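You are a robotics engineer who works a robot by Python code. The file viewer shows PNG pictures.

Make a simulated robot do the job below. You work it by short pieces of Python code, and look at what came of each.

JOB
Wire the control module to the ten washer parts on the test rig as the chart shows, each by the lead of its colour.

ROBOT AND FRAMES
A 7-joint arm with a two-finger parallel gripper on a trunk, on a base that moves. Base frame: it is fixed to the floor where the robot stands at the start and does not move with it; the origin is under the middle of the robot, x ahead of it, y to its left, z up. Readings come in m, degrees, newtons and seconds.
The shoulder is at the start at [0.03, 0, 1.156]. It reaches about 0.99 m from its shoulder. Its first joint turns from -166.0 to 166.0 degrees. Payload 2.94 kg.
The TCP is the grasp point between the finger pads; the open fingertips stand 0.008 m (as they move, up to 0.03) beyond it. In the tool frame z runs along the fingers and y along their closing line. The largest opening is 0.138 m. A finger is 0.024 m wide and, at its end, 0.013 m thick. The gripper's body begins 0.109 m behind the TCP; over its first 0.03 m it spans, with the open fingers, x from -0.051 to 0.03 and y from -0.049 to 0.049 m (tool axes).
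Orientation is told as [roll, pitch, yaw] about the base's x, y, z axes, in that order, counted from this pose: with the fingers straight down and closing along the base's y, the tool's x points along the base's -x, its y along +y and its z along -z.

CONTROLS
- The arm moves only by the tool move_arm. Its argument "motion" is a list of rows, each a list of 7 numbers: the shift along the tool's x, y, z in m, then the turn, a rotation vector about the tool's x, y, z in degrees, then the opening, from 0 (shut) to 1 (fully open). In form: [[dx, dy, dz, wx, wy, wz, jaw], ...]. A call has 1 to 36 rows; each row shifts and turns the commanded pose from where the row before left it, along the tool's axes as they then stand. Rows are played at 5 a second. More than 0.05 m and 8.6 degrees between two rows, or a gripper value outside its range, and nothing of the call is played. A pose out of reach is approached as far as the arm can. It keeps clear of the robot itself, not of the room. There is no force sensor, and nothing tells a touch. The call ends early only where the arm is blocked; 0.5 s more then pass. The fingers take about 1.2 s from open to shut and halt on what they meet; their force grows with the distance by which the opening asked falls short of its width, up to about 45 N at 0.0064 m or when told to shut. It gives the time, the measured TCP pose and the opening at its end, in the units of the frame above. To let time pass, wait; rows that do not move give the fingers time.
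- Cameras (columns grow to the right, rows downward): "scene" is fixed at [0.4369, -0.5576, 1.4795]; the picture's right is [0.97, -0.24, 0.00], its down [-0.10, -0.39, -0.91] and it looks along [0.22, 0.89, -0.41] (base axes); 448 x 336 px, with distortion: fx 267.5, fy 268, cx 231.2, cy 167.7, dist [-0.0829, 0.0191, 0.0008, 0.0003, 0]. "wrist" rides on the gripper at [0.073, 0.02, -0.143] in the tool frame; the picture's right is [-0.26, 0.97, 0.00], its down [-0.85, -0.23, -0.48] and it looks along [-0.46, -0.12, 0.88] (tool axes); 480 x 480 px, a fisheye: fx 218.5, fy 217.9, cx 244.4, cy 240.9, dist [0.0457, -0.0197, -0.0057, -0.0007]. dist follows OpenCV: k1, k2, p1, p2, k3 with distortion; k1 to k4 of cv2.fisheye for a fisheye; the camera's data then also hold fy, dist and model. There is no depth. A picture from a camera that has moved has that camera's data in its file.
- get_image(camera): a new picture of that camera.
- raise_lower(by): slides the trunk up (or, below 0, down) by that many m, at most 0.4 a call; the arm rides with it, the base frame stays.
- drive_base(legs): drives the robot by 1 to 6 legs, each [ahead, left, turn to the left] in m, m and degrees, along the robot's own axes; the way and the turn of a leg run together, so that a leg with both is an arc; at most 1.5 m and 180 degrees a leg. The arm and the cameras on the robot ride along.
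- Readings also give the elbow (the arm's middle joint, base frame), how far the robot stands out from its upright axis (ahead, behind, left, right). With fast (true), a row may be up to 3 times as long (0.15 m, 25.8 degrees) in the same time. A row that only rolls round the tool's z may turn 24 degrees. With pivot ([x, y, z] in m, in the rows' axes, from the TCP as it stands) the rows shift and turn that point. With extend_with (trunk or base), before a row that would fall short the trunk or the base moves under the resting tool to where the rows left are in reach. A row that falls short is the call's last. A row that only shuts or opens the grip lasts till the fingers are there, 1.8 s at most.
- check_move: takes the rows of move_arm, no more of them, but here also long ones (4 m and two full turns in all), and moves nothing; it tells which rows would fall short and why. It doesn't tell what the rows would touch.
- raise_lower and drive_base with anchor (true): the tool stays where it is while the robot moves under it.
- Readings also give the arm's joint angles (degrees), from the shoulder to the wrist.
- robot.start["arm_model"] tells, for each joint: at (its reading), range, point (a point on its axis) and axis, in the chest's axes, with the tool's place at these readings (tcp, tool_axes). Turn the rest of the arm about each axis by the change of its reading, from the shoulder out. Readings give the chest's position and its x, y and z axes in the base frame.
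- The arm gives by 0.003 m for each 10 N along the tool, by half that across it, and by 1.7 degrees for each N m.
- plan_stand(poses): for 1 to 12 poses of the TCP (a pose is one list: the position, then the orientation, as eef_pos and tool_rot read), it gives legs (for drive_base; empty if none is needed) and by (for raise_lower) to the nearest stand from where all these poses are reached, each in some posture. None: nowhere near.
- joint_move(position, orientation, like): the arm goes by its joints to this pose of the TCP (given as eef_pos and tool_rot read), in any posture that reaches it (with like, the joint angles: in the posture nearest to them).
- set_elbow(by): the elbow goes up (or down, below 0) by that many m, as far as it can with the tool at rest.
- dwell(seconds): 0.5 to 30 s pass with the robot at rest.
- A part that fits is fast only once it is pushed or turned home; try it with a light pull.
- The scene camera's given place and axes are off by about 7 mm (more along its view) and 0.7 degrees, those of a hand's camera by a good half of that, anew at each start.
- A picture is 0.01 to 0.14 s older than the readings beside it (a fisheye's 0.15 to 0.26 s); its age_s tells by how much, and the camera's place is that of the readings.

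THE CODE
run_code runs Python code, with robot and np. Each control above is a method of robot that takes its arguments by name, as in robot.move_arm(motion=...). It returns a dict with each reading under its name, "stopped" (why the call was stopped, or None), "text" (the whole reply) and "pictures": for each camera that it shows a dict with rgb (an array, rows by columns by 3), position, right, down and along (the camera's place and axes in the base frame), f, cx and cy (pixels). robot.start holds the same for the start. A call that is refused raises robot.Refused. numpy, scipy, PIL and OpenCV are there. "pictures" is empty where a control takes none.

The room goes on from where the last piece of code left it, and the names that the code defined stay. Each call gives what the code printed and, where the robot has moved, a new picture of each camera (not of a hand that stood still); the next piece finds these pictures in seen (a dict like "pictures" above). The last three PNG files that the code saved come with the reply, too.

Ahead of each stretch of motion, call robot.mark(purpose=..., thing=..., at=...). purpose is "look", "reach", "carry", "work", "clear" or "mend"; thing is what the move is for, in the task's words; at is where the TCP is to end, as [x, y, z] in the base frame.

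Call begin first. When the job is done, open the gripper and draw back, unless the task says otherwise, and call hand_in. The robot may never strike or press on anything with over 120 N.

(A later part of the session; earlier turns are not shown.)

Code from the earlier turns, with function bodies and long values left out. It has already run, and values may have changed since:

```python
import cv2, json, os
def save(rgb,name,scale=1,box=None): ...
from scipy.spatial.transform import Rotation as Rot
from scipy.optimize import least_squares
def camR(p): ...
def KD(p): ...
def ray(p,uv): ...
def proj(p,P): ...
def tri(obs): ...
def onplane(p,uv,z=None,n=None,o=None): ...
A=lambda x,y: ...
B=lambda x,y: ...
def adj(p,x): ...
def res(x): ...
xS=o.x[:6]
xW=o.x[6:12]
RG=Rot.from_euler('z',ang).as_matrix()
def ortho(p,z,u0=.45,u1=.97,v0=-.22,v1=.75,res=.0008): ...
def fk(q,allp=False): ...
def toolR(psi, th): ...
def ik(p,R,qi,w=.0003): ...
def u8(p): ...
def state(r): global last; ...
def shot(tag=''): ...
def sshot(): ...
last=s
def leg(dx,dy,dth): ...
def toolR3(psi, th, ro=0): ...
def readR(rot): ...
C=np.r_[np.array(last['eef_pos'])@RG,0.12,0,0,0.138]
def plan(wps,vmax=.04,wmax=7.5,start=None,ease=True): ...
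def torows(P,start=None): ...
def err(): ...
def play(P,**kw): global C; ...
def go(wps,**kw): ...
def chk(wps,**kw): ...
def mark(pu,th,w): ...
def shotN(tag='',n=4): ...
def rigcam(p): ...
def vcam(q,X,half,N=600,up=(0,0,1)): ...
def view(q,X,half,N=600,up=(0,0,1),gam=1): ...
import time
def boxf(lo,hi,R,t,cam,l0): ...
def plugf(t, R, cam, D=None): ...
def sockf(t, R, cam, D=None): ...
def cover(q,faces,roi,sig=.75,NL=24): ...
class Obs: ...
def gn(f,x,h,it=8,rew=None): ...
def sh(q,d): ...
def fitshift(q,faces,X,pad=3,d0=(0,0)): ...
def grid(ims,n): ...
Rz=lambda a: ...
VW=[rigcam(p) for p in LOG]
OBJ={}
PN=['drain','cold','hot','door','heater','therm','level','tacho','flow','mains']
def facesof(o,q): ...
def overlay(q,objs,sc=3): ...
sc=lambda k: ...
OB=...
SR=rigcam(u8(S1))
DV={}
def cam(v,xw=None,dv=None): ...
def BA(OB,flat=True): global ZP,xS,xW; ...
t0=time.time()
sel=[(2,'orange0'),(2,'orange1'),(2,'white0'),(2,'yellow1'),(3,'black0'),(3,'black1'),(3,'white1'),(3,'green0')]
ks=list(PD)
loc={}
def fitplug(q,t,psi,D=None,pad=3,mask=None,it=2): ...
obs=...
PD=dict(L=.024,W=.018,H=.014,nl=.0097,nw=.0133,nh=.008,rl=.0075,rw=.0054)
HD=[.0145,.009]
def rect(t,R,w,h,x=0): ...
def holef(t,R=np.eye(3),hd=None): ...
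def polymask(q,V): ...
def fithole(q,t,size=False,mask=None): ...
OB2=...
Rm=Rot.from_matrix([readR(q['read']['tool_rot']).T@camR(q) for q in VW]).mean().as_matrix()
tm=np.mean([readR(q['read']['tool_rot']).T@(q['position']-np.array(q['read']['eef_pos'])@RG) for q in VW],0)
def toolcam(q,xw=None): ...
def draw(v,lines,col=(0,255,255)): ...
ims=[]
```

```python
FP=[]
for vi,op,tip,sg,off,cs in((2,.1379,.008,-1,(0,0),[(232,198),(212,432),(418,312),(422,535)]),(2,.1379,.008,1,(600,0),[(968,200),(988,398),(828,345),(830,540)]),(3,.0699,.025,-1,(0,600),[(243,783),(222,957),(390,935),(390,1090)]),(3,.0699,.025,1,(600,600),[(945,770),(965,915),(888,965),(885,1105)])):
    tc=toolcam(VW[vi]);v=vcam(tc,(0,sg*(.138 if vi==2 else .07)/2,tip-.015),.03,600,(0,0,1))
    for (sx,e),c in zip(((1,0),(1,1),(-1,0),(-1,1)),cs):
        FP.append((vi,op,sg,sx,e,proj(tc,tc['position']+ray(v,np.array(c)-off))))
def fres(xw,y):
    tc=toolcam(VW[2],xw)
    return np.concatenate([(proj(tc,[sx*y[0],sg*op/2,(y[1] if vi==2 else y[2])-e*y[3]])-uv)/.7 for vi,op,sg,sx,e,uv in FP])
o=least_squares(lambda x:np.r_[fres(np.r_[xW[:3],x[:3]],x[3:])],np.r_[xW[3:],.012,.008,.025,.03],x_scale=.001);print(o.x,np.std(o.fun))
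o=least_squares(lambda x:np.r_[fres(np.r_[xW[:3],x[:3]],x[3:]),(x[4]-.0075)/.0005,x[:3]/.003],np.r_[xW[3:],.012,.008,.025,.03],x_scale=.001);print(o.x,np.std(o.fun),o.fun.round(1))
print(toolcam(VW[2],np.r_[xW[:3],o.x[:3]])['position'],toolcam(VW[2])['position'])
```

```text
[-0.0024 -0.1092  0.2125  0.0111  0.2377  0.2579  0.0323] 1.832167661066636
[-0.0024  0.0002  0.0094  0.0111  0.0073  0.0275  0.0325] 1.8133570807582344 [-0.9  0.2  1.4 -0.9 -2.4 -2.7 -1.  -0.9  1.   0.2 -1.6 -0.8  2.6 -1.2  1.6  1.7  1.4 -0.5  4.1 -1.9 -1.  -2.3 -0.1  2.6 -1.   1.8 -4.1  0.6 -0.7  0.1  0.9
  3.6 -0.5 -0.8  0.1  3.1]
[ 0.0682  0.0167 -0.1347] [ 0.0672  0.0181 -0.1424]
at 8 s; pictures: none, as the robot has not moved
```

```python
def sshotN(n=6):
    p=sshot();acc=p['rgb'].astype(np.float32)
    for i in range(n-1): acc+=robot.get_image(camera='scene')['pictures']['scene']['rgb']
    p['f32']=acc/n;p['rgb']=np.clip(acc/n+.5,0,255).astype(np.uint8);return p
S3=sshotN();xF=np.r_[xW[:3],o.x[:3]]
ims=[]
for vi,op,tip in((2,.138,.0073),(3,.07,.0275)):
    tc=toolcam(VW[vi],xF)
    for sg in(-1,1):
        y=sg*op/2;v=view(tc,(0,y,tip-.015),.022,600,(0,0,1),.5);a=v['rgb'].astype(float);v['rgb']=np.clip((a-50)*1.7,0,255).astype(np.uint8)
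        ims.append(draw(v,[[(-.0111,y,tip),(.0111,y,tip),(.0111,y,tip-.0325),(-.0111,y,tip-.0325)]]))
save(grid(ims,2),'a.png')
sq=adj(rigcam(S3),xS);Rt=toolR3(*C[3:6]);pt=np.array(last['eef_pos'])@RG
v=view(sq,pt,.12,1000)
T=lambda L:np.array(L)@Rt.T+pt
save(draw(v,[T([(-.012,y,.0275),(.012,y,.0275),(.012,y,-.005),(-.012,y,-.005)]) for y in(-.035,.035)]+[T([(-.051,-.049,-.109),(.03,-.049,-.109),(.03,.049,-.109),(-.051,.049,-.109)])]),'b.png')
```

```text
at 8 s; pictures: a.png, b.png
```

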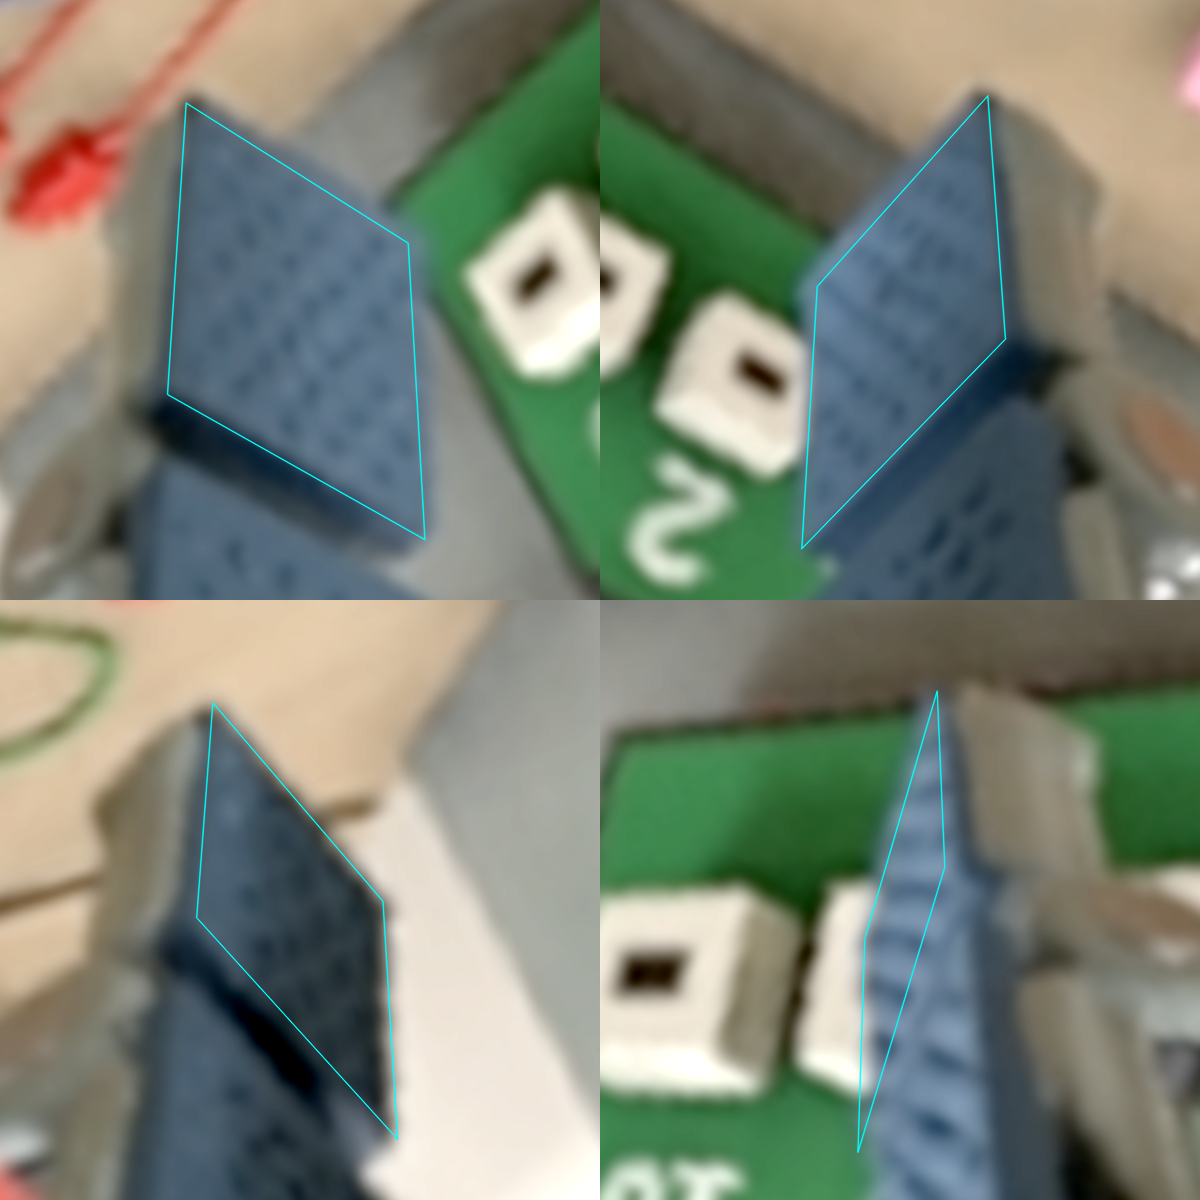

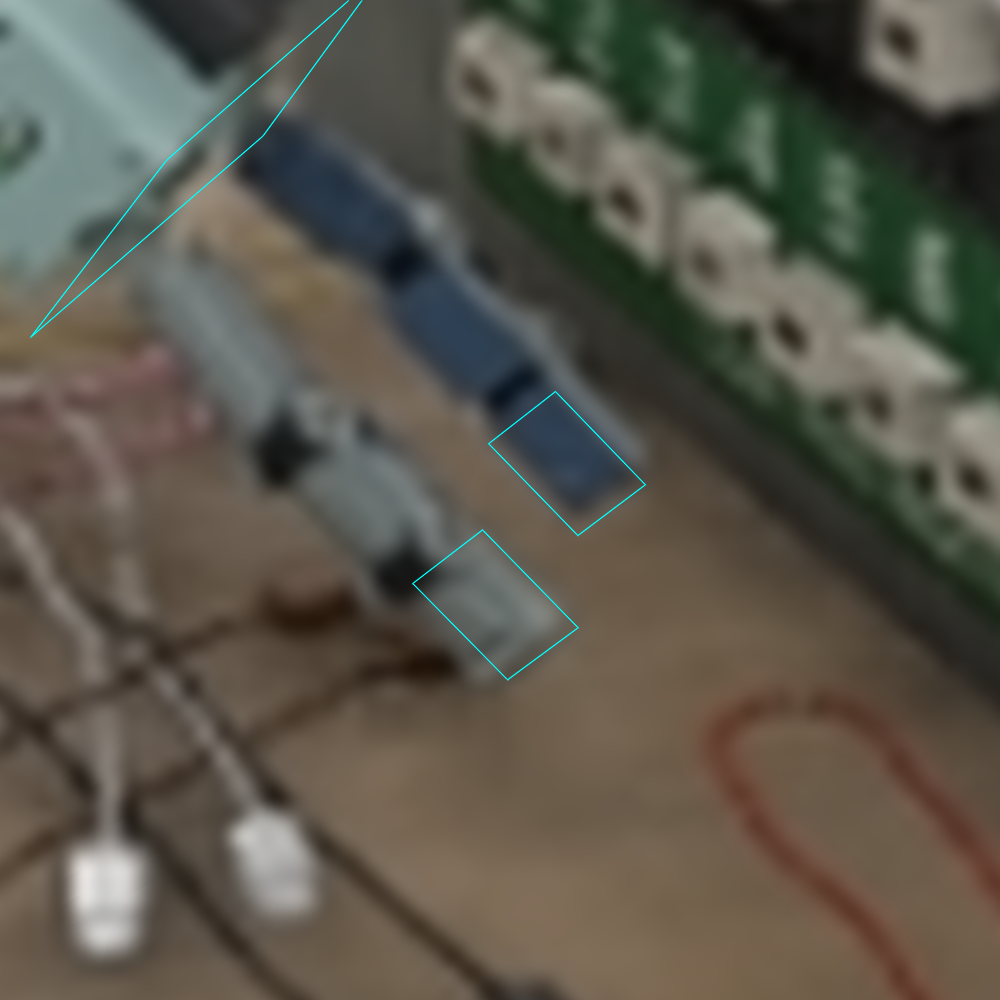

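```python
from scipy.ndimage import map_coordinates
def samp(q,uv):
    I=q.get('f32',q['rgb']).astype(np.float32);uv=np.array(uv,np.float32)
    return cv2.remap(I,uv[...,0],uv[...,1],cv2.INTER_CUBIC)
def edgepts(q,P0,P1,n=8,rng=2.5):
    ts=np.linspace(0,1,n)[:,None];uv=proj(q,np.array(P0)*(1-ts)+np.array(P1)*ts);d=uv[-1]-uv[0];d/=np.linalg.norm(d);nn=np.array([-d[1],d[0]])
    o=np.arange(-rng,rng+.01,.125);out=[]
    for a in uv:
        pr=samp(q,a+o[None,:,None]*nn+np.linspace(-1,1,5)[:,None,None]*d).mean(0);g=np.linalg.norm(np.gradient(pr,axis=0),axis=1)
        g=cv2.GaussianBlur(g[None],(0,0),2)[0];w=np.maximum(g-.6*g.max(),0);out.append(a+nn*(w@o/w.sum()))
    return np.array(out)
FE=[]
for vi,op,tip in((2,.1379,.0073),(3,.0699,.0275)):
    tc=toolcam(VW[vi],xF)
    for sg in(-1,1):
        y=sg*op/2
        for kind,a,b in(('tip',(-.007,y,tip+.001),(.008,y,tip+.001)),('far',(-.012,y,tip-.006),(-.012,y,tip-.026))):
            for uv in edgepts(tc,a,b,5): FE.append((vi,op,sg,kind,uv))
def fres2(xw,y,FEs=None): # y: halfwidth, pad offset, tips
    tc=toolcam(VW[2],xw);r=[];D=ray(tc,[e[4] for e in FE])
    for (vi,op,sg,kind,uv),d in zip(FE,D):
        P=np.array([-y[0],sg*(op/2+y[1]),y[vi]]);ax=np.array([1.,0,0]) if kind=='tip' else np.array([0,0,1.])
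        n=np.cross(P-tc['position'],ax);r.append(218*d@n/np.linalg.norm(n))
    return np.array(r)
for fix in (1e-5,.001):
    o=least_squares(lambda x:np.r_[fres2(np.r_[xW[:3],x[:3]],x[3:])/.3,(x[3]-.012)/1e-5,x[4]/fix,(x[5]-.008)/1e-5],np.r_[xF[3:],.012,0,.008,.027],x_scale=.001,loss='soft_l1');print(o.x,toolcam(VW[2],np.r_[xW[:3],o.x[:3]])['position'],(o.fun[:-3]*.3).round(1))
```

```text
[-0.0022  0.001   0.0076  0.012   0.      0.008   0.0271] [ 0.0683  0.0169 -0.1368] [-0.2  0.3  0.2 -0.2 -0.1  0.8  2.2  0.6  0.2  0.3 -0.3 -0.2 -0.1  0.2  0.2 -1.6 -0.5  0.5 -0.1  0.3 -0.1 -0.2  0.   0.  -0.  -0.2 -0.4 -0.6 -0.8 -0.8 -0.9
 -0.5 -0.2  0.1 -0.1  0.3  0.9  1.2  1.4  0.9]
[-0.0024  0.0006  0.0043  0.012   0.0013  0.008   0.0298] [ 0.0701  0.0173 -0.1395] [-0.1  0.3  0.2 -0.1 -0.1  0.5  2.   0.3 -0.1 -0.  -0.2 -0.1 -0.   0.3  0.3 -1.3 -0.1  0.8  0.3  0.7 -0.2 -0.3 -0.  -0.  -0.1  0.3  0.1 -0.1 -0.3 -0.3 -1.3
 -0.8 -0.6 -0.2 -0.5 -0.3  0.3  0.6  0.8  0.3]
at 8 s; pictures: none, as the robot has not moved
```

```python
import inspect
XP=np.array([-.0023,.001,.007]);XPS=np.array([.0005,.0008,.0015])
def BA(OB,verbose=True):
    global xW,xS,ZP
    names=sorted({o[1] for o in OB});vs=sorted({o[0] for o in OB if o[0]!='S'});ni={n:i for i,n in enumerate(names)}
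    G={v:(np.array([ni[o[1]] for o in OB if o[0]==v]),np.array([o[2] for o in OB if o[0]==v]),np.array([o[3] for o in OB if o[0]==v])) for v in {o[0] for o in OB}}
    isp=np.array([OBJ[n]['kind']=='p' for n in names]);X0=np.array([OBJ[n]['t'] for n in names]);nv=len(vs)
    def f(x,out=False):
        X=x[13+6*nv:].reshape(-1,3);r=[];o={}
        for v,(i,uv,sg) in G.items():
            q=adj(SR,x[6:12]) if v=='S' else adj(VW[v],x[:6]+x[13+6*vs.index(v):19+6*vs.index(v)])
            e=(proj(q,X[i])-uv);o[v]=e;r.append((e/sg[:,None]).ravel())
        if out: return o
        dv=x[13:13+6*nv].reshape(-1,6)
        return np.r_[np.concatenate(r),x[:3]/.005,(x[3:6]-XP)/XPS,x[6:9]/.008,x[9:12]/.006,(dv[:,:3]/.002).ravel(),(dv[:,3:]/.0007).ravel(),(X[isp,2]-x[12])/.0004,((X-X0)/.05).ravel()]
    o=least_squares(f,np.r_[xW,xS,ZP,np.zeros(6*nv),X0.ravel()],loss='soft_l1',f_scale=2,x_scale=.001);x=o.x
    xW=x[:6];xS=x[6:12];ZP=x[12]
    for i,v in enumerate(vs): DV[v]=x[13+6*i:19+6*i]
    for n,X in zip(names,x[13+6*nv:].reshape(-1,3)): OBJ[n]['t']=X.copy()
    sd=np.sqrt(np.diag(np.linalg.inv(o.jac.T@o.jac)))
    print('xW',xW,'sd',sd[:6],'\nxS',xS,'ZP',ZP,sd[12],'cost',o.cost);e=f(x,True)
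    for v in e: print(v,len(e[v]),'rms',np.sqrt((e[v]**2).mean()).round(2),DV.get(v),[(names[i],d.round(1)) for i,d in zip(G[v][0],e[v]) if np.abs(d).max()>.7])
BA(OB2)
for k in('red0','red1','P3','P5','P10','door','therm','mains'): print(k,OBJ[k]['t'])
for v in range(4): print(cam(v)['position']-camR(cam(v))@camR(toolcam(VW[2])).T@toolcam(VW[2])['position'],np.array(VW[v]['read']['eef_pos'])@RG,VW[v].get('C'))
```

```text
xW [-0.0027  0.0059 -0.001  -0.0023  0.0013  0.0062] sd [0.0017 0.0019 0.0021 0.0005 0.0008 0.0012] 
xS [-0.01   -0.0075  0.004  -0.0031  0.0061 -0.0014] ZP 0.8087163519563373 0.0012807684961899466 cost 38.535895420381124
0 22 rms 0.17 [-0.0005  0.001   0.0017  0.0004  0.0002  0.0002] []
1 33 rms 0.11 [-0.0019 -0.0013  0.001  -0.      0.0003 -0.0003] []
2 33 rms 0.09 [ 0.0007 -0.0004  0.0006  0.0002  0.0002 -0.0002] []
3 20 rms 0.09 [ 0.0013  0.0015 -0.006  -0.0006 -0.0004  0.0001] []
S 17 rms 0.34 None [('pink0', array([-1.1, -0.1]))]
red0 [ 0.8186 -0.0308  0.8088]
red1 [ 0.8599 -0.0345  0.809 ]
P3 [0.8925 0.3894 0.906 ]
P5 [0.892  0.2932 0.9062]
P10 [0.8912 0.0532 0.9065]
door [0.8806 0.3952 1.0268]
therm [0.8814 0.2274 1.0265]
mains [ 0.8802 -0.1083  1.0263]
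[ 0.3284 -0.1285  1.4231] [ 0.3285 -0.1293  1.4242] None
[0.5167 0.188  1.423 ] [0.5159 0.1889 1.4231] None
[0.6005 0.2705 1.0412] [0.6016 0.2706 1.0403] [ 0.6    0.27   1.04   0.    30.     0.     0.138]
[0.7308 0.1701 0.961 ] [0.7307 0.1699 0.9608] [  0.73   0.17   0.96 -42.    45.     0.     0.07]
at 8 s; pictures: none, as the robot has not moved
```

```python
TH=45.
def gpose(t,psi,dz=0,back=0,op=.030,th=None,h=-.0045,bk=.007):
    th=TH if th is None else th
    n=Rz(psi)[:,0];c,s_=np.cos(np.radians(th)),np.sin(np.radians(th))
    fw=.03*s_-.012*c;dn=.03*c+.012*s_
    return np.r_[np.array(t)-(bk+fw+back)*n+np.array([0,0,h+dn+dz]),psi,th,0,op]
w=gpose(OBJ['red0']['t'],-84,.045,.015)
mark('reach','red lead, first plug',w)
r=go([w])
def look(tag,n=5):
    p=shotN(tag,n);VW.append(rigcam(p));return len(VW)-1
vi=look('pre red0');q=cam(vi)
def toolof(q):
    tc=toolcam(q);R=camR(q)@camR(tc).T;return q['position']-R@tc['position'],R
print(toolof(q)[0]-C[:3],Rot.from_matrix(toolof(q)[1]@toolR3(*C[3:6]).T).as_rotvec(degrees=True))
pics=[]
for n in('red0','red1'):
    x,c,sd,ob=fitplug(q,np.r_[OBJ[n]['t'][:2],ZP],OBJ[n]['psi']);print(n,x,c,sd,OBJ[n]);pics.append(ob.pic(300))
save(grid(pics,1),'b.png');save(q['rgb'],'a.png',3)
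```

```text
t 10.2 stop None rig [0.8141 0.0047 0.8784] rot [0.1, -45.3, -72.5] op 0.0296 q [6.2, 61.1, 1.5, 75.2, -62.3, 53.4, 122.2]
   err mm,deg [-0.9  0.9 -0.6] [-0.29 -0.1   0.17]
[-0.0017  0.0001  0.0002] [-0.1888 -0.1321  0.0629]
red0 [  0.8174  -0.0305 -95.4206] 40.965133357741436 [0.0001 0.0001 0.2658] {'t': array([ 0.8186, -0.0308,  0.8088]), 'psi': np.float64(-90.22405086990939), 'kind': 'p'}
red1 [  0.8594  -0.0346 -94.4036] 32.355607648895464 [0.0001 0.0001 0.2328] {'t': array([ 0.8599, -0.0345,  0.809 ]), 'psi': np.float64(-92.30951772723466), 'kind': 'p'}
at 10 s; pictures: scene, wrist, b.png, a.png
```

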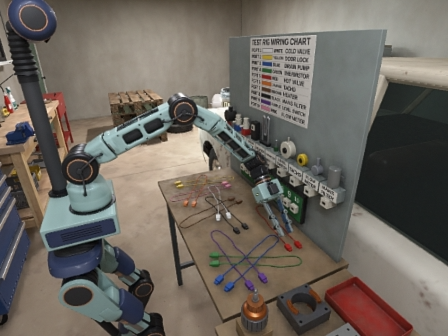

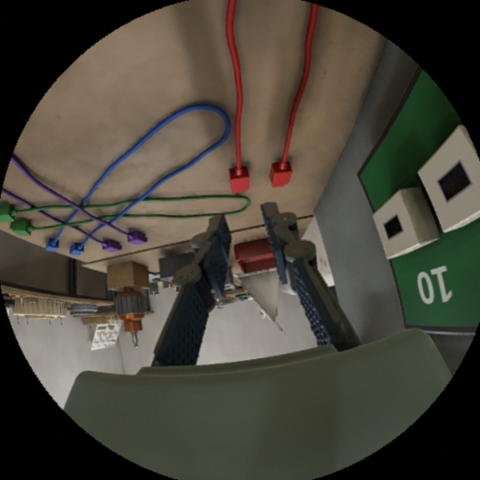

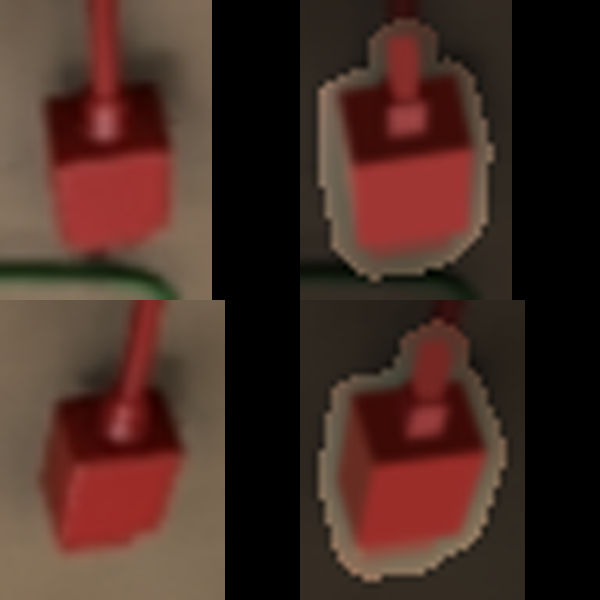

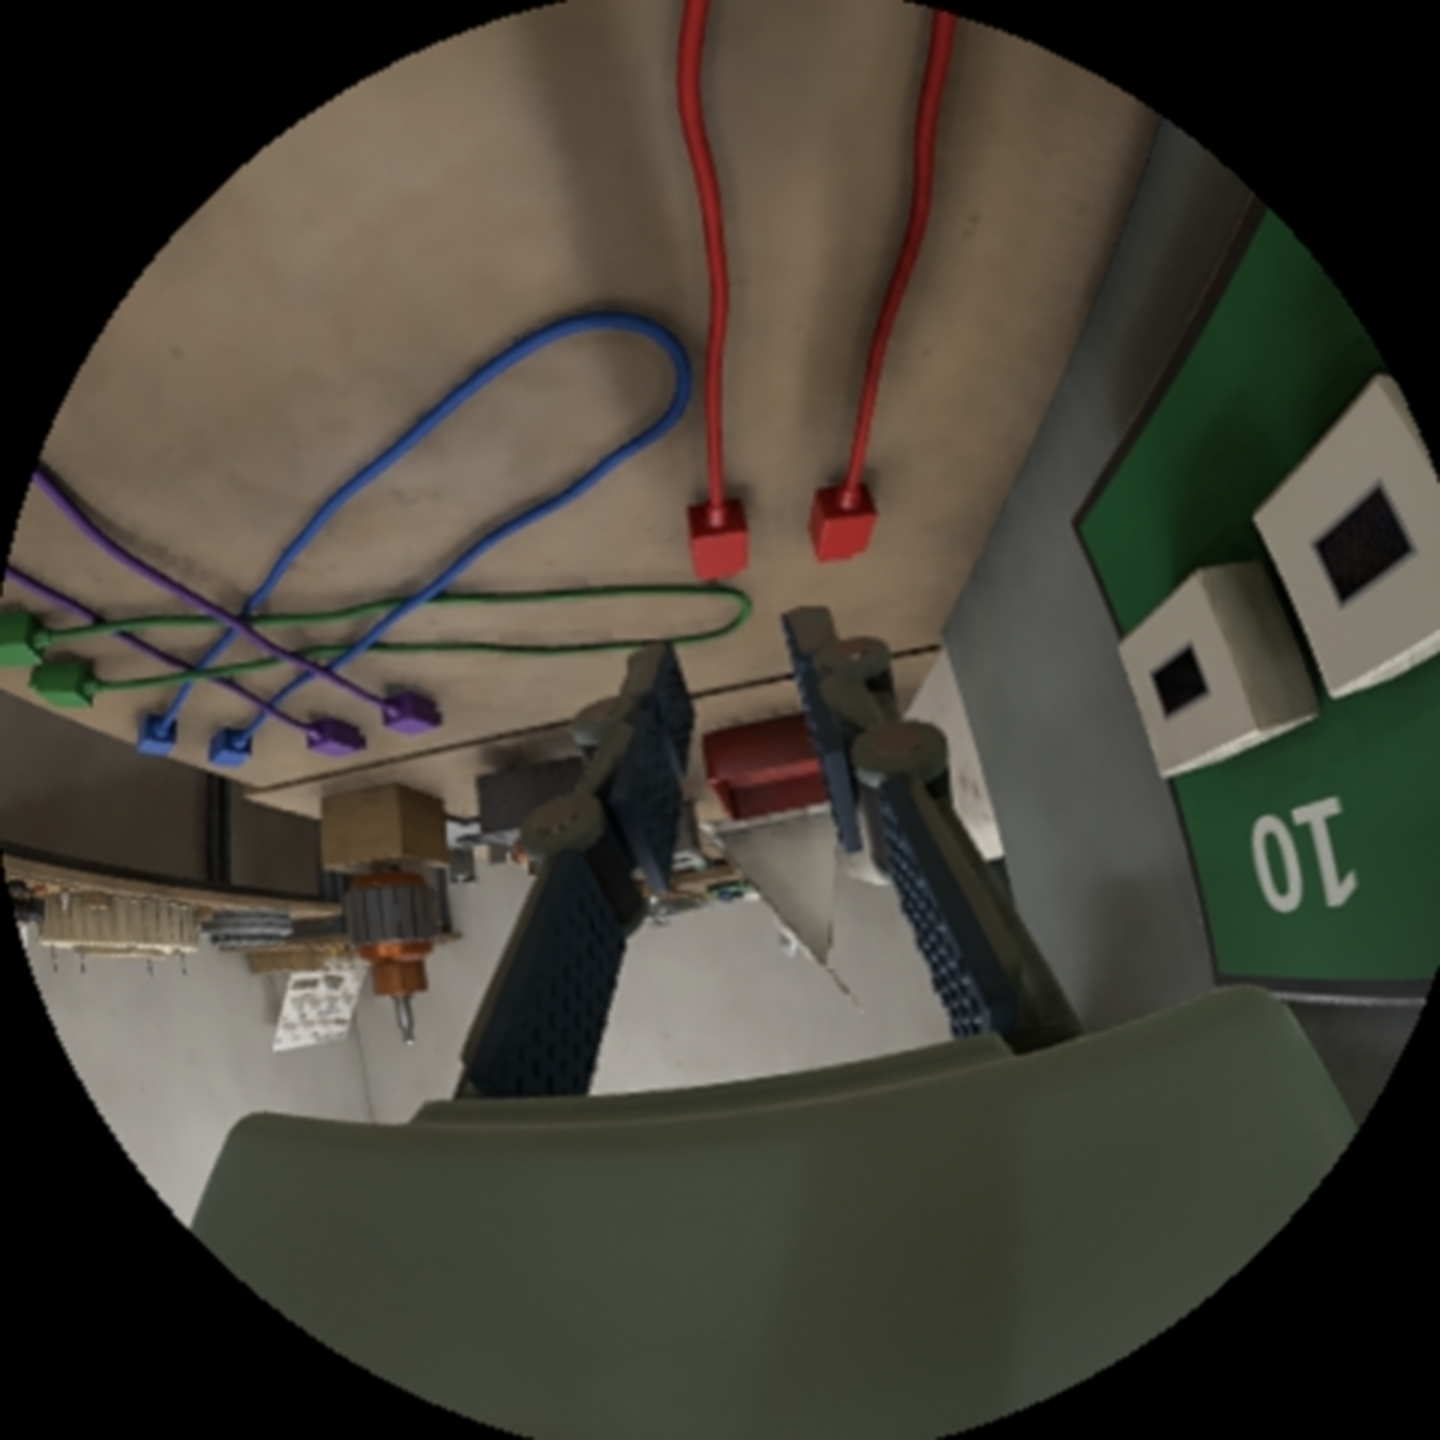

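```python
OBJ['red0']['psi']=-95.4;OBJ['red1']['psi']=-94.4
for n in('red0','red1','purple0','purple1','blue0','blue1','green1'):
    o=OBJ[n];OB2.append((4,n,fitshift(q,facesof(o,q),o['t'])[0],.2))
for n in('P10','P9'):
    X,sz,c,ob=fithole(q,OBJ[n]['t'],True);print(X,sz,c);OB2.append((4,n,proj(q,X),.3))
BA(OB2);print(OBJ['red0'],OBJ['P5'])
tc=toolcam(VW[4]);v=view(tc,(0,0,.02),.04,700,(0,0,1),.6)
im=draw(v,[[(-.012,y,.03),(.012,y,.03),(.012,y,-.003),(-.012,y,-.003)] for y in(-.0148,.0148)])
sq=adj(rigcam(sshotN()),xS);Rt=toolR3(*C[3:6]);pt=C[:3]
v=view(sq,pt+[0,.08,.07],.2,700)
circ=lambda r,z:[(r*np.cos(a),r*np.sin(a),z) for a in np.linspace(0,6.28,24)]
im2=draw(v,[T([(-.012,y,.03),(.012,y,.03),(.012,y,-.003),(-.012,y,-.003)]) for y in(-.015,.015)]+[T([(-.051,-.049,-.109),(.03,-.049,-.109),(.03,.049,-.109),(-.051,.049,-.109)]),T(circ(.06,-.272))])
save(np.hstack([im,im2]),'a.png')
```

```text
[0.8912 0.052  0.9067] [0.0145 0.0087] 20.428426853268896
[0.8917 0.1008 0.9066] [0.015  0.0088] 23.733136700780854
xW [-0.0028  0.006  -0.0013 -0.0022  0.0013  0.0059] sd [0.0013 0.0017 0.0018 0.0005 0.0008 0.001 ] 
xS [-0.0097 -0.0081  0.0037 -0.0032  0.0061 -0.001 ] ZP 0.8090827154742385 0.0011030030079953658 cost 43.71646623584425
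0 22 rms 0.16 [-0.0004  0.0011  0.0015  0.0004  0.0002  0.0002] []
1 33 rms 0.11 [-0.0016 -0.0013  0.0009 -0.      0.0002 -0.0002] []
2 33 rms 0.1 [ 0.0009 -0.0002  0.0006  0.0003  0.0002 -0.0003] []
3 20 rms 0.12 [ 0.0012  0.0017 -0.006  -0.0009 -0.0003 -0.0002] []
4 9 rms 0.09 [-0.0006 -0.0004  0.0002  0.0004 -0.0001  0.0002] []
S 17 rms 0.33 None [('pink0', array([-1.1, -0.1]))]
{'t': array([ 0.8177, -0.0299,  0.8093]), 'psi': -95.4, 'kind': 'p'} {'t': array([0.8916, 0.2936, 0.9064]), 'psi': 0, 'kind': 's'}
at 10 s; pictures: a.png
```

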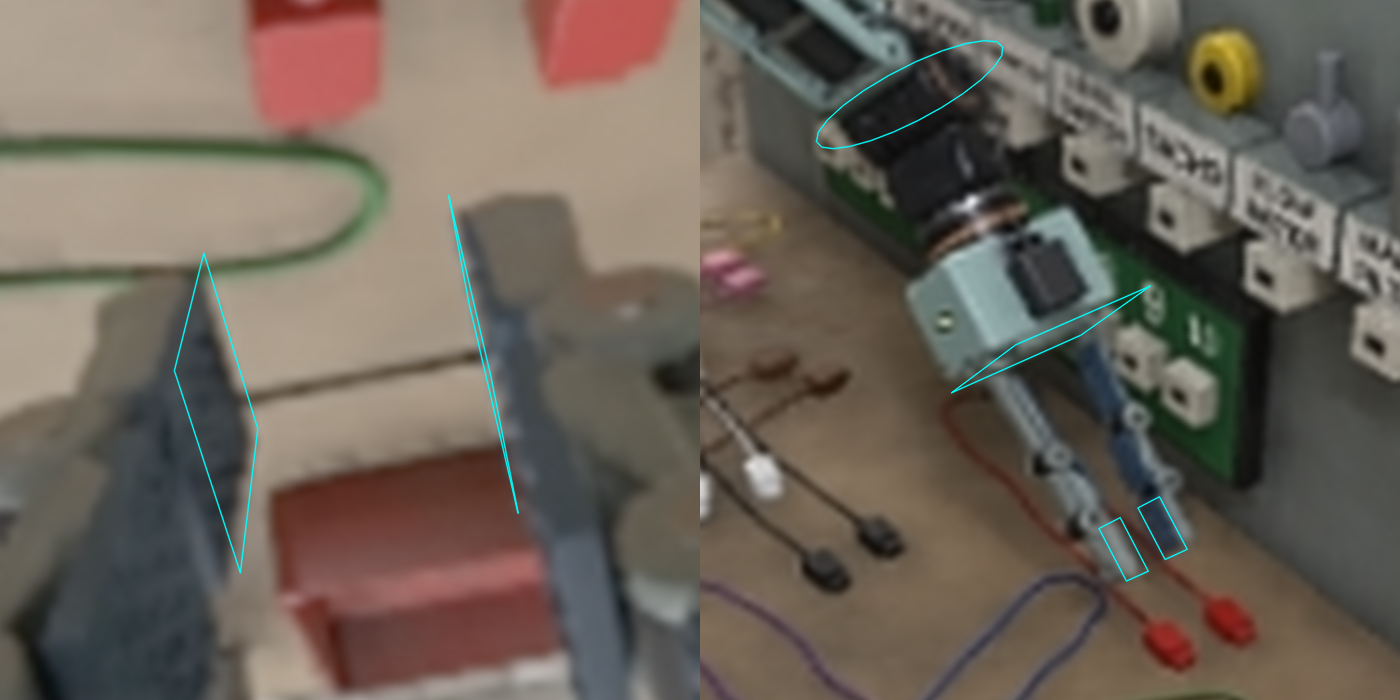

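```python
t=OBJ['red0']['t'].copy();t[2]=ZP
# offset between the commanded pose and the camera-derived pose
off=toolof(cam(4))[0]-C[:3];print(off)
w=gpose(t-off,-90);w0=gpose(t-off,-89,.015,.003)
mark('reach','red lead, first plug',w)
r=go([w0,w],vmax=.02)
vi=look('at red0');q=cam(vi)
def inhand(vi,x0,mask=None,free=(0,1,2,3,4,5),pri=None,pad=3):
    # plug pose in the 'level tool frame' (x ahead, y left, z up, origin TCP)
    tc=toolcam(VW[vi]);Q=toolR(0,TH);lc=dict(tc)
    for k in('position','right','down','along'): lc[k]=Q@tc[k]
    x0=np.array(x0,float);free=list(free)
    def full(y): x=x0.copy();x[free]=y;return x
    ff=lambda y:plugf(full(y)[:3],Rot.from_euler('xyz',full(y)[3:],degrees=True).as_matrix(),lc['position'])[(0):]
    y=x0[free];h=np.array([.0004,.0002,.0002,.8,.8,.8])[free]
    for k in range(3):
        ob=Obs(lc,ff(y),pad,mask)
        f=(lambda y:ob.res(lc,ff(y))) if pri is None else (lambda y:np.r_[ob.res(lc,ff(y)),15*(full(y)-x0)/np.array(pri)])
        y,c,sd=gn(f,y,h,rew=(lambda y:ob.res(lc,ff(y),True)) if k else None)
    return full(y),c,sd,ob,lc
x,c,sd,ob,lc=inhand(vi,[.0197,0,-.0252,0,0,-5],free=(0,1,5),pad=2);print(x,c,sd)
v=view(lc,x[:3],.035,700,(0,0,1),.7)
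save(np.hstack([v['rgb'],cv2.resize(ob.pic(350),None,fx=2,fy=2)]),'a.png')
```

```text
[-0.0014 -0.0001  0.0001]
t 11.5 stop None rig [ 0.8202 -0.0111  0.8344] rot [-0.1, -45.1, -78.2] op 0.0296 q [7.8, 70.2, 2.8, 64.2, -60.2, 57.9, 122.5]
   err mm,deg [ 1.1 -1.1  0.3] [-0.1   0.07  0.33]
[ 0.0182 -0.0003 -0.0252  0.      0.     -4.2642] 60.67043194982042 [0.0001 0.0001 0.2417]
at 12 s; pictures: scene, wrist
```

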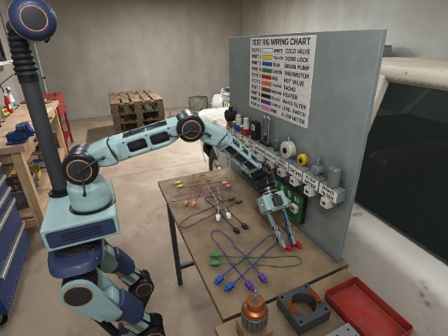

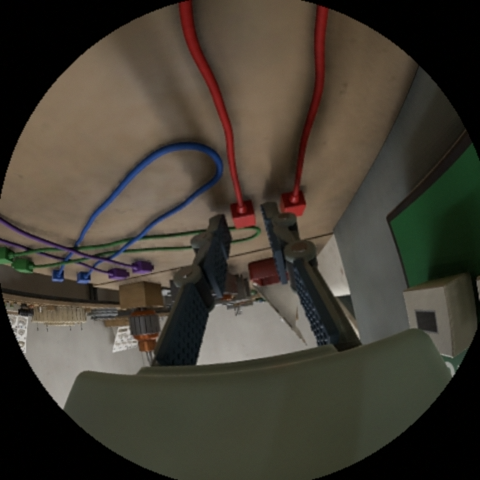

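View /workdir/runs/start0/a.png

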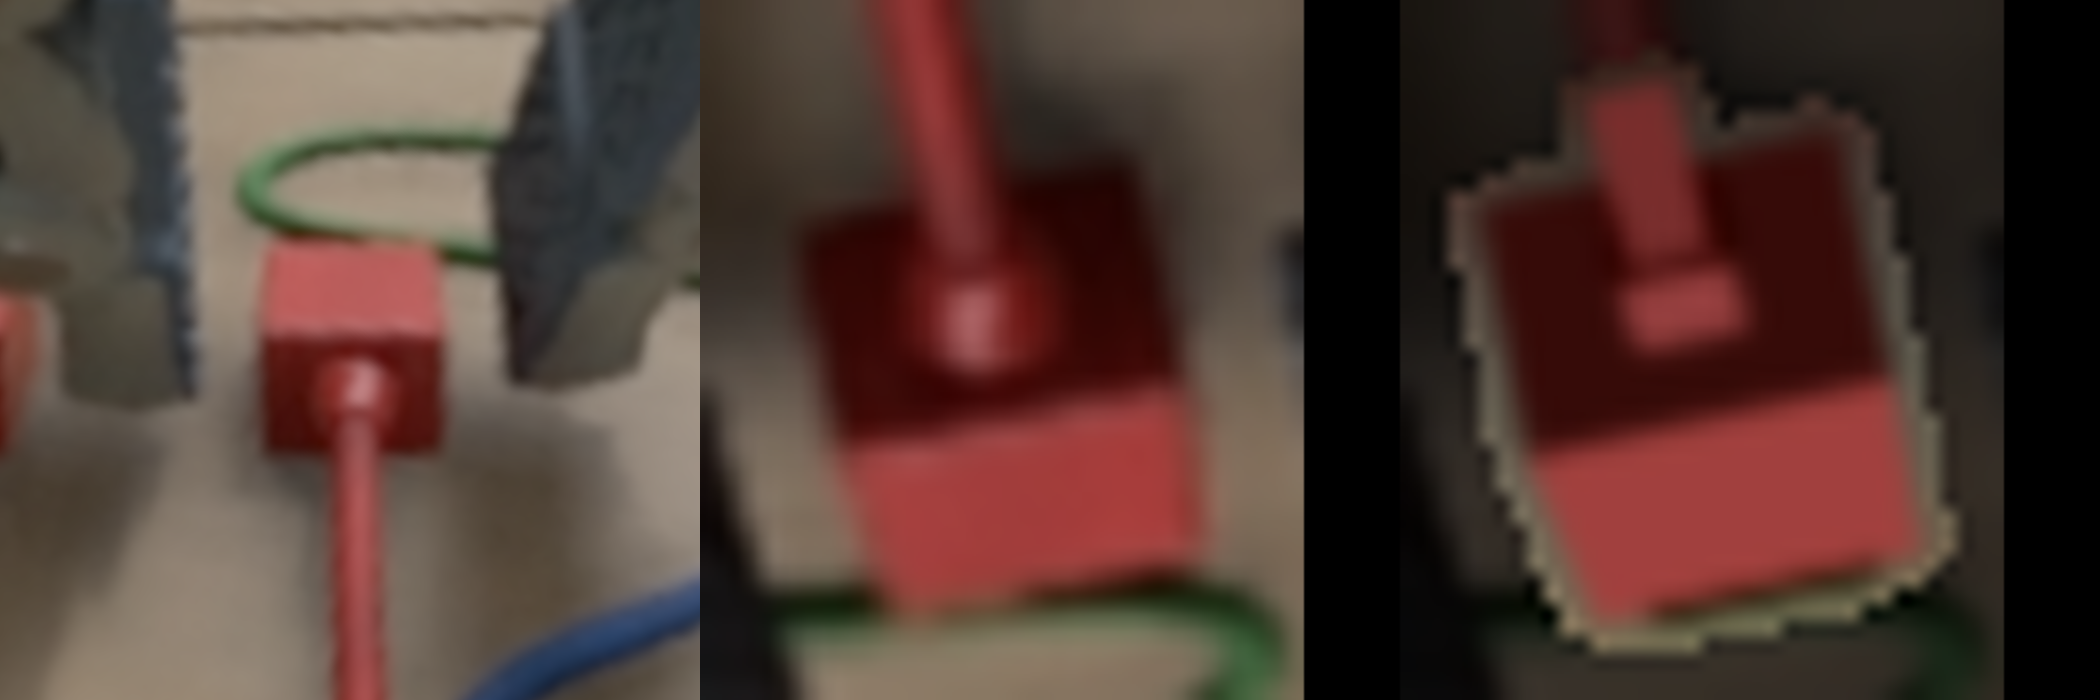

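```python
def grip(op):
    w=C.copy();w[6]=op;return play([w])
mark('reach','red lead, first plug',C);grip(0)
vg=look('grip red0')
wps=[[.812,.0,.875,-88,45,0,0],[.72,.16,.90,-60,45,0,0],[.60,.42,.895,-20,45,0,0],[.565,.56,.895,0,45,0,0]]
chk(wps)
mark('carry','red lead, first plug',wps[-1])
r=go(wps,vmax=.035)
vi=look('swing red0')
x,c,sd,ob,lc=inhand(vg,[.0182,0,-.0252,0,0,0],pri=[.001,.001,.001,3,3,3],pad=2);print(x,c,sd);o1=ob.pic(300)
x,c,sd,ob,lc=inhand(vi,[.0182,0,-.0252,0,0,0],pri=[.001,.001,.001,3,3,3],pad=2);print(x,c,sd)
save(np.vstack([o1,ob.pic(300)]),'b.png');save(VW[vi]['rgb'][::-1,::-1],'a.png',2.5)
save(sshotN()['rgb'],'c.png',5,(150,150,350,310))
```

```text
t 12.3 stop None rig [ 0.8203 -0.0112  0.8349] rot [-0.1, -45.1, -78.7] op 0.0185 q [7.8, 70.4, 2.8, 63.7, -59.9, 58.3, 122.5]
   err mm,deg [ 1.2 -1.1  0.8] [-0.1   0.07 -0.17]
18 every row is in reach
t 16.9 stop None rig [0.5655 0.5621 0.894 ] rot [-0.3, -44.9, 11.7] op 0.0185 q [-41.6, 39.7, 21.0, 129.7, -108.1, 51.9, 157.2]
   err mm,deg [ 0.5  2.1 -1. ] [-0.21  0.1   0.09]
[ 0.0244 -0.0013 -0.0279 -4.1424  0.1013 -2.5579] 73.0145788354243 [0.0008 0.0001 0.0003 0.6134 0.5295 0.4311]
[ 0.0232 -0.0011 -0.0254 -0.1956 -7.0721 -2.972 ] 101.43114599402834 [0.0007 0.0001 0.0003 0.697  0.3336 0.3217]
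at 17 s; pictures: scene, wrist, b.png, a.png, c.png
```

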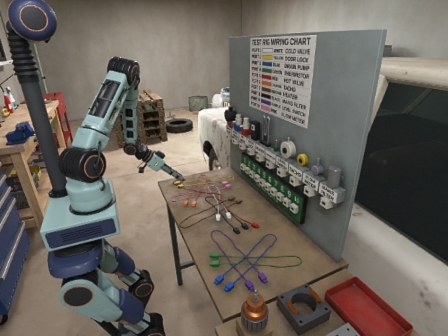

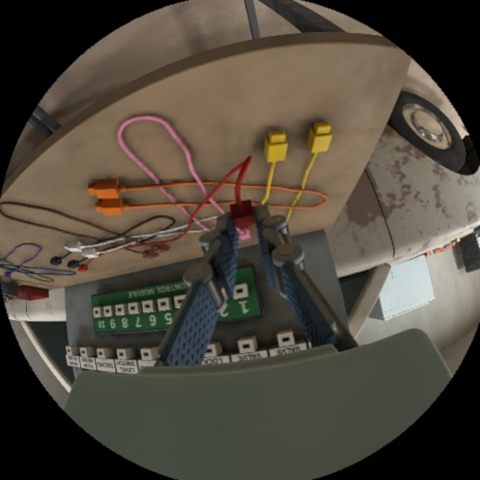

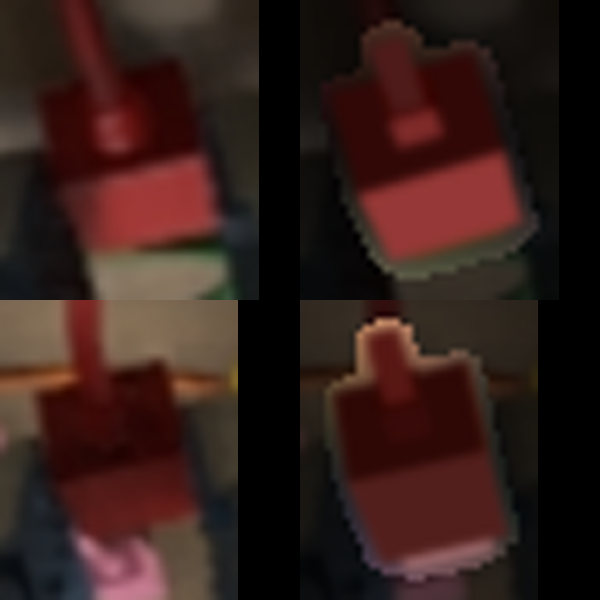

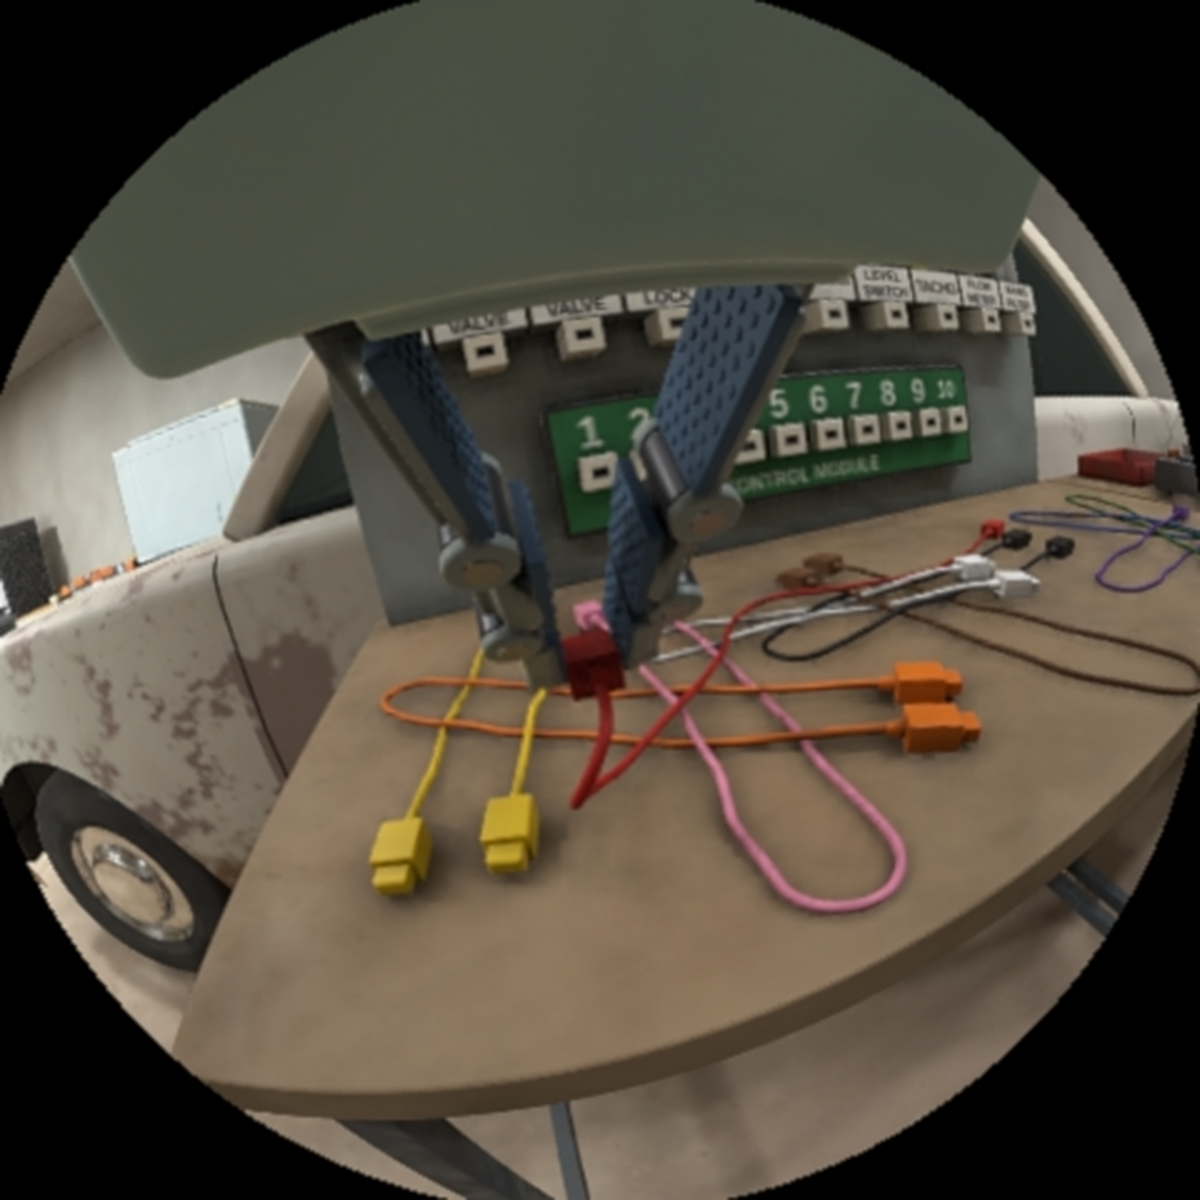

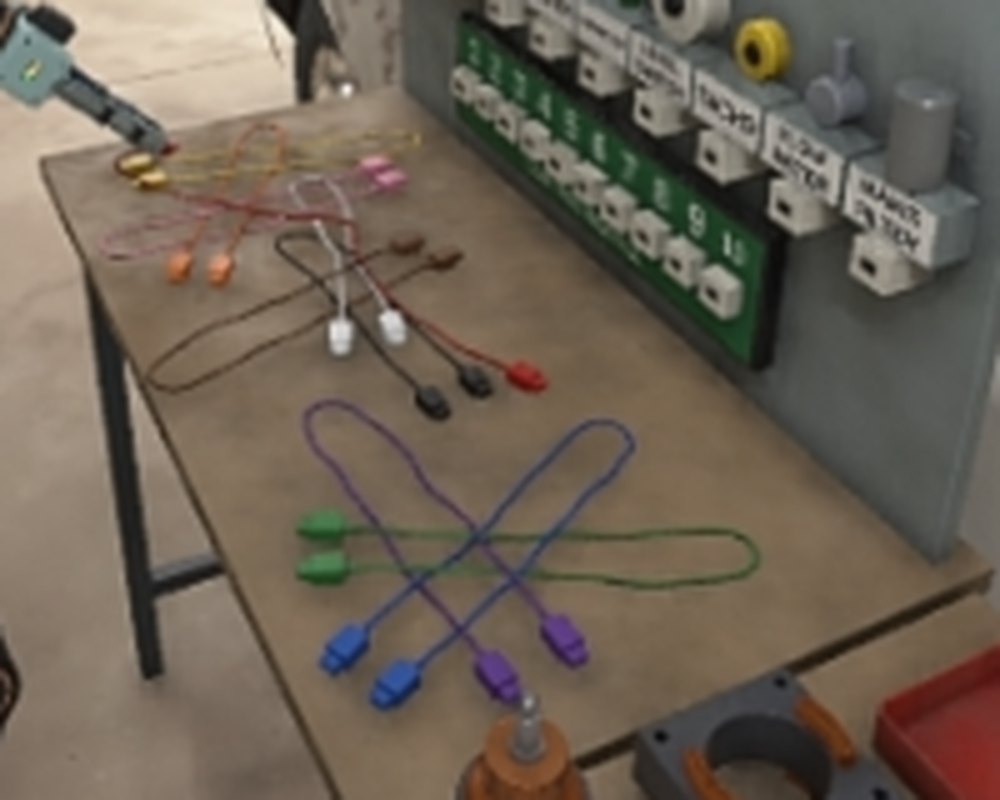

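```python
def sockrows():
    for i in range(1,11): SK['P%d'%i]=np.array([.8916,.2936+.048*(5-i),.9064])
    for i,k in enumerate(PN): SK[k]=np.array([.8810,.2277+.084*(5-i),1.0267])
SK={};sockrows()
for k in SK: print(k,(OBJ[k]['t']-SK[k])*1000)
def ipose(sk,gap,g,op=0):   # g: plug centre in the level tool frame
    return np.r_[SK[sk]-np.array([gap+.0217,0,0])-np.array(g[:3]),0,TH,0,op]
G=np.array([.0182,-.0003,-.0252])
w=ipose('hot',.025,G);wps=[w+[-.11,.025,-.04,0,0,0,0],w]
chk(wps+[ipose('hot',-.012,G)])
mark('carry','red lead to the hot valve',w)
r=go(wps,vmax=.035)
vi=look('front hot');q=cam(vi)
v=view(q,SK['hot']+[0,0,.005],.05,900,gam=.7)
save(draw(v,[rect(SK['hot'],np.eye(3),*HD),rect(SK['hot'],np.eye(3),.032,.027)]),'a.png');save(q['rgb'][::-1,::-1],'b.png',2.5)
```

```text
P1 [-0.6  1.8  6.6]
P2 [-0.6  1.8  6.6]
P3 [ 0.3089  0.173  -0.2191]
P4 [-0.5556 -0.0931  0.2558]
P5 [-0.0386 -0.0298 -0.0388]
P6 [-0.3614 -0.0202  0.13  ]
P7 [-0.213  -0.1443  0.0261]
P8 [ 1.0695 -0.3604 -0.8273]
P9 [-0.7415  0.0715  0.4351]
P10 [-1.4265  0.4614  0.6141]
drain [1.5 3.3 4.6]
cold [1.5 3.  4.6]
hot [1.5 2.7 4.6]
door [-0.9484 -0.1919  0.2791]
heater [ 0.0518 -0.0006 -0.0354]
therm [-0.06    0.1368  0.0001]
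level [-0.6085  0.0889  0.0116]
tacho [-0.7295  0.3469  0.0712]
flow [-0.9273  0.5993  0.026 ]
mains [-1.2314  0.5558 -0.0888]
10 every row is in reach
t 19.3 stop None rig [0.818  0.4796 1.0512] rot [0.1, -45.2, 11.4] op 0.0185 q [-17.5, 29.6, 13.7, 103.8, -81.4, 25.8, 97.3]
   err mm,deg [ 1.9 -0.4 -0.7] [ 0.07 -0.2   0.07]
at 19 s; pictures: scene, wrist, a.png, b.png
```

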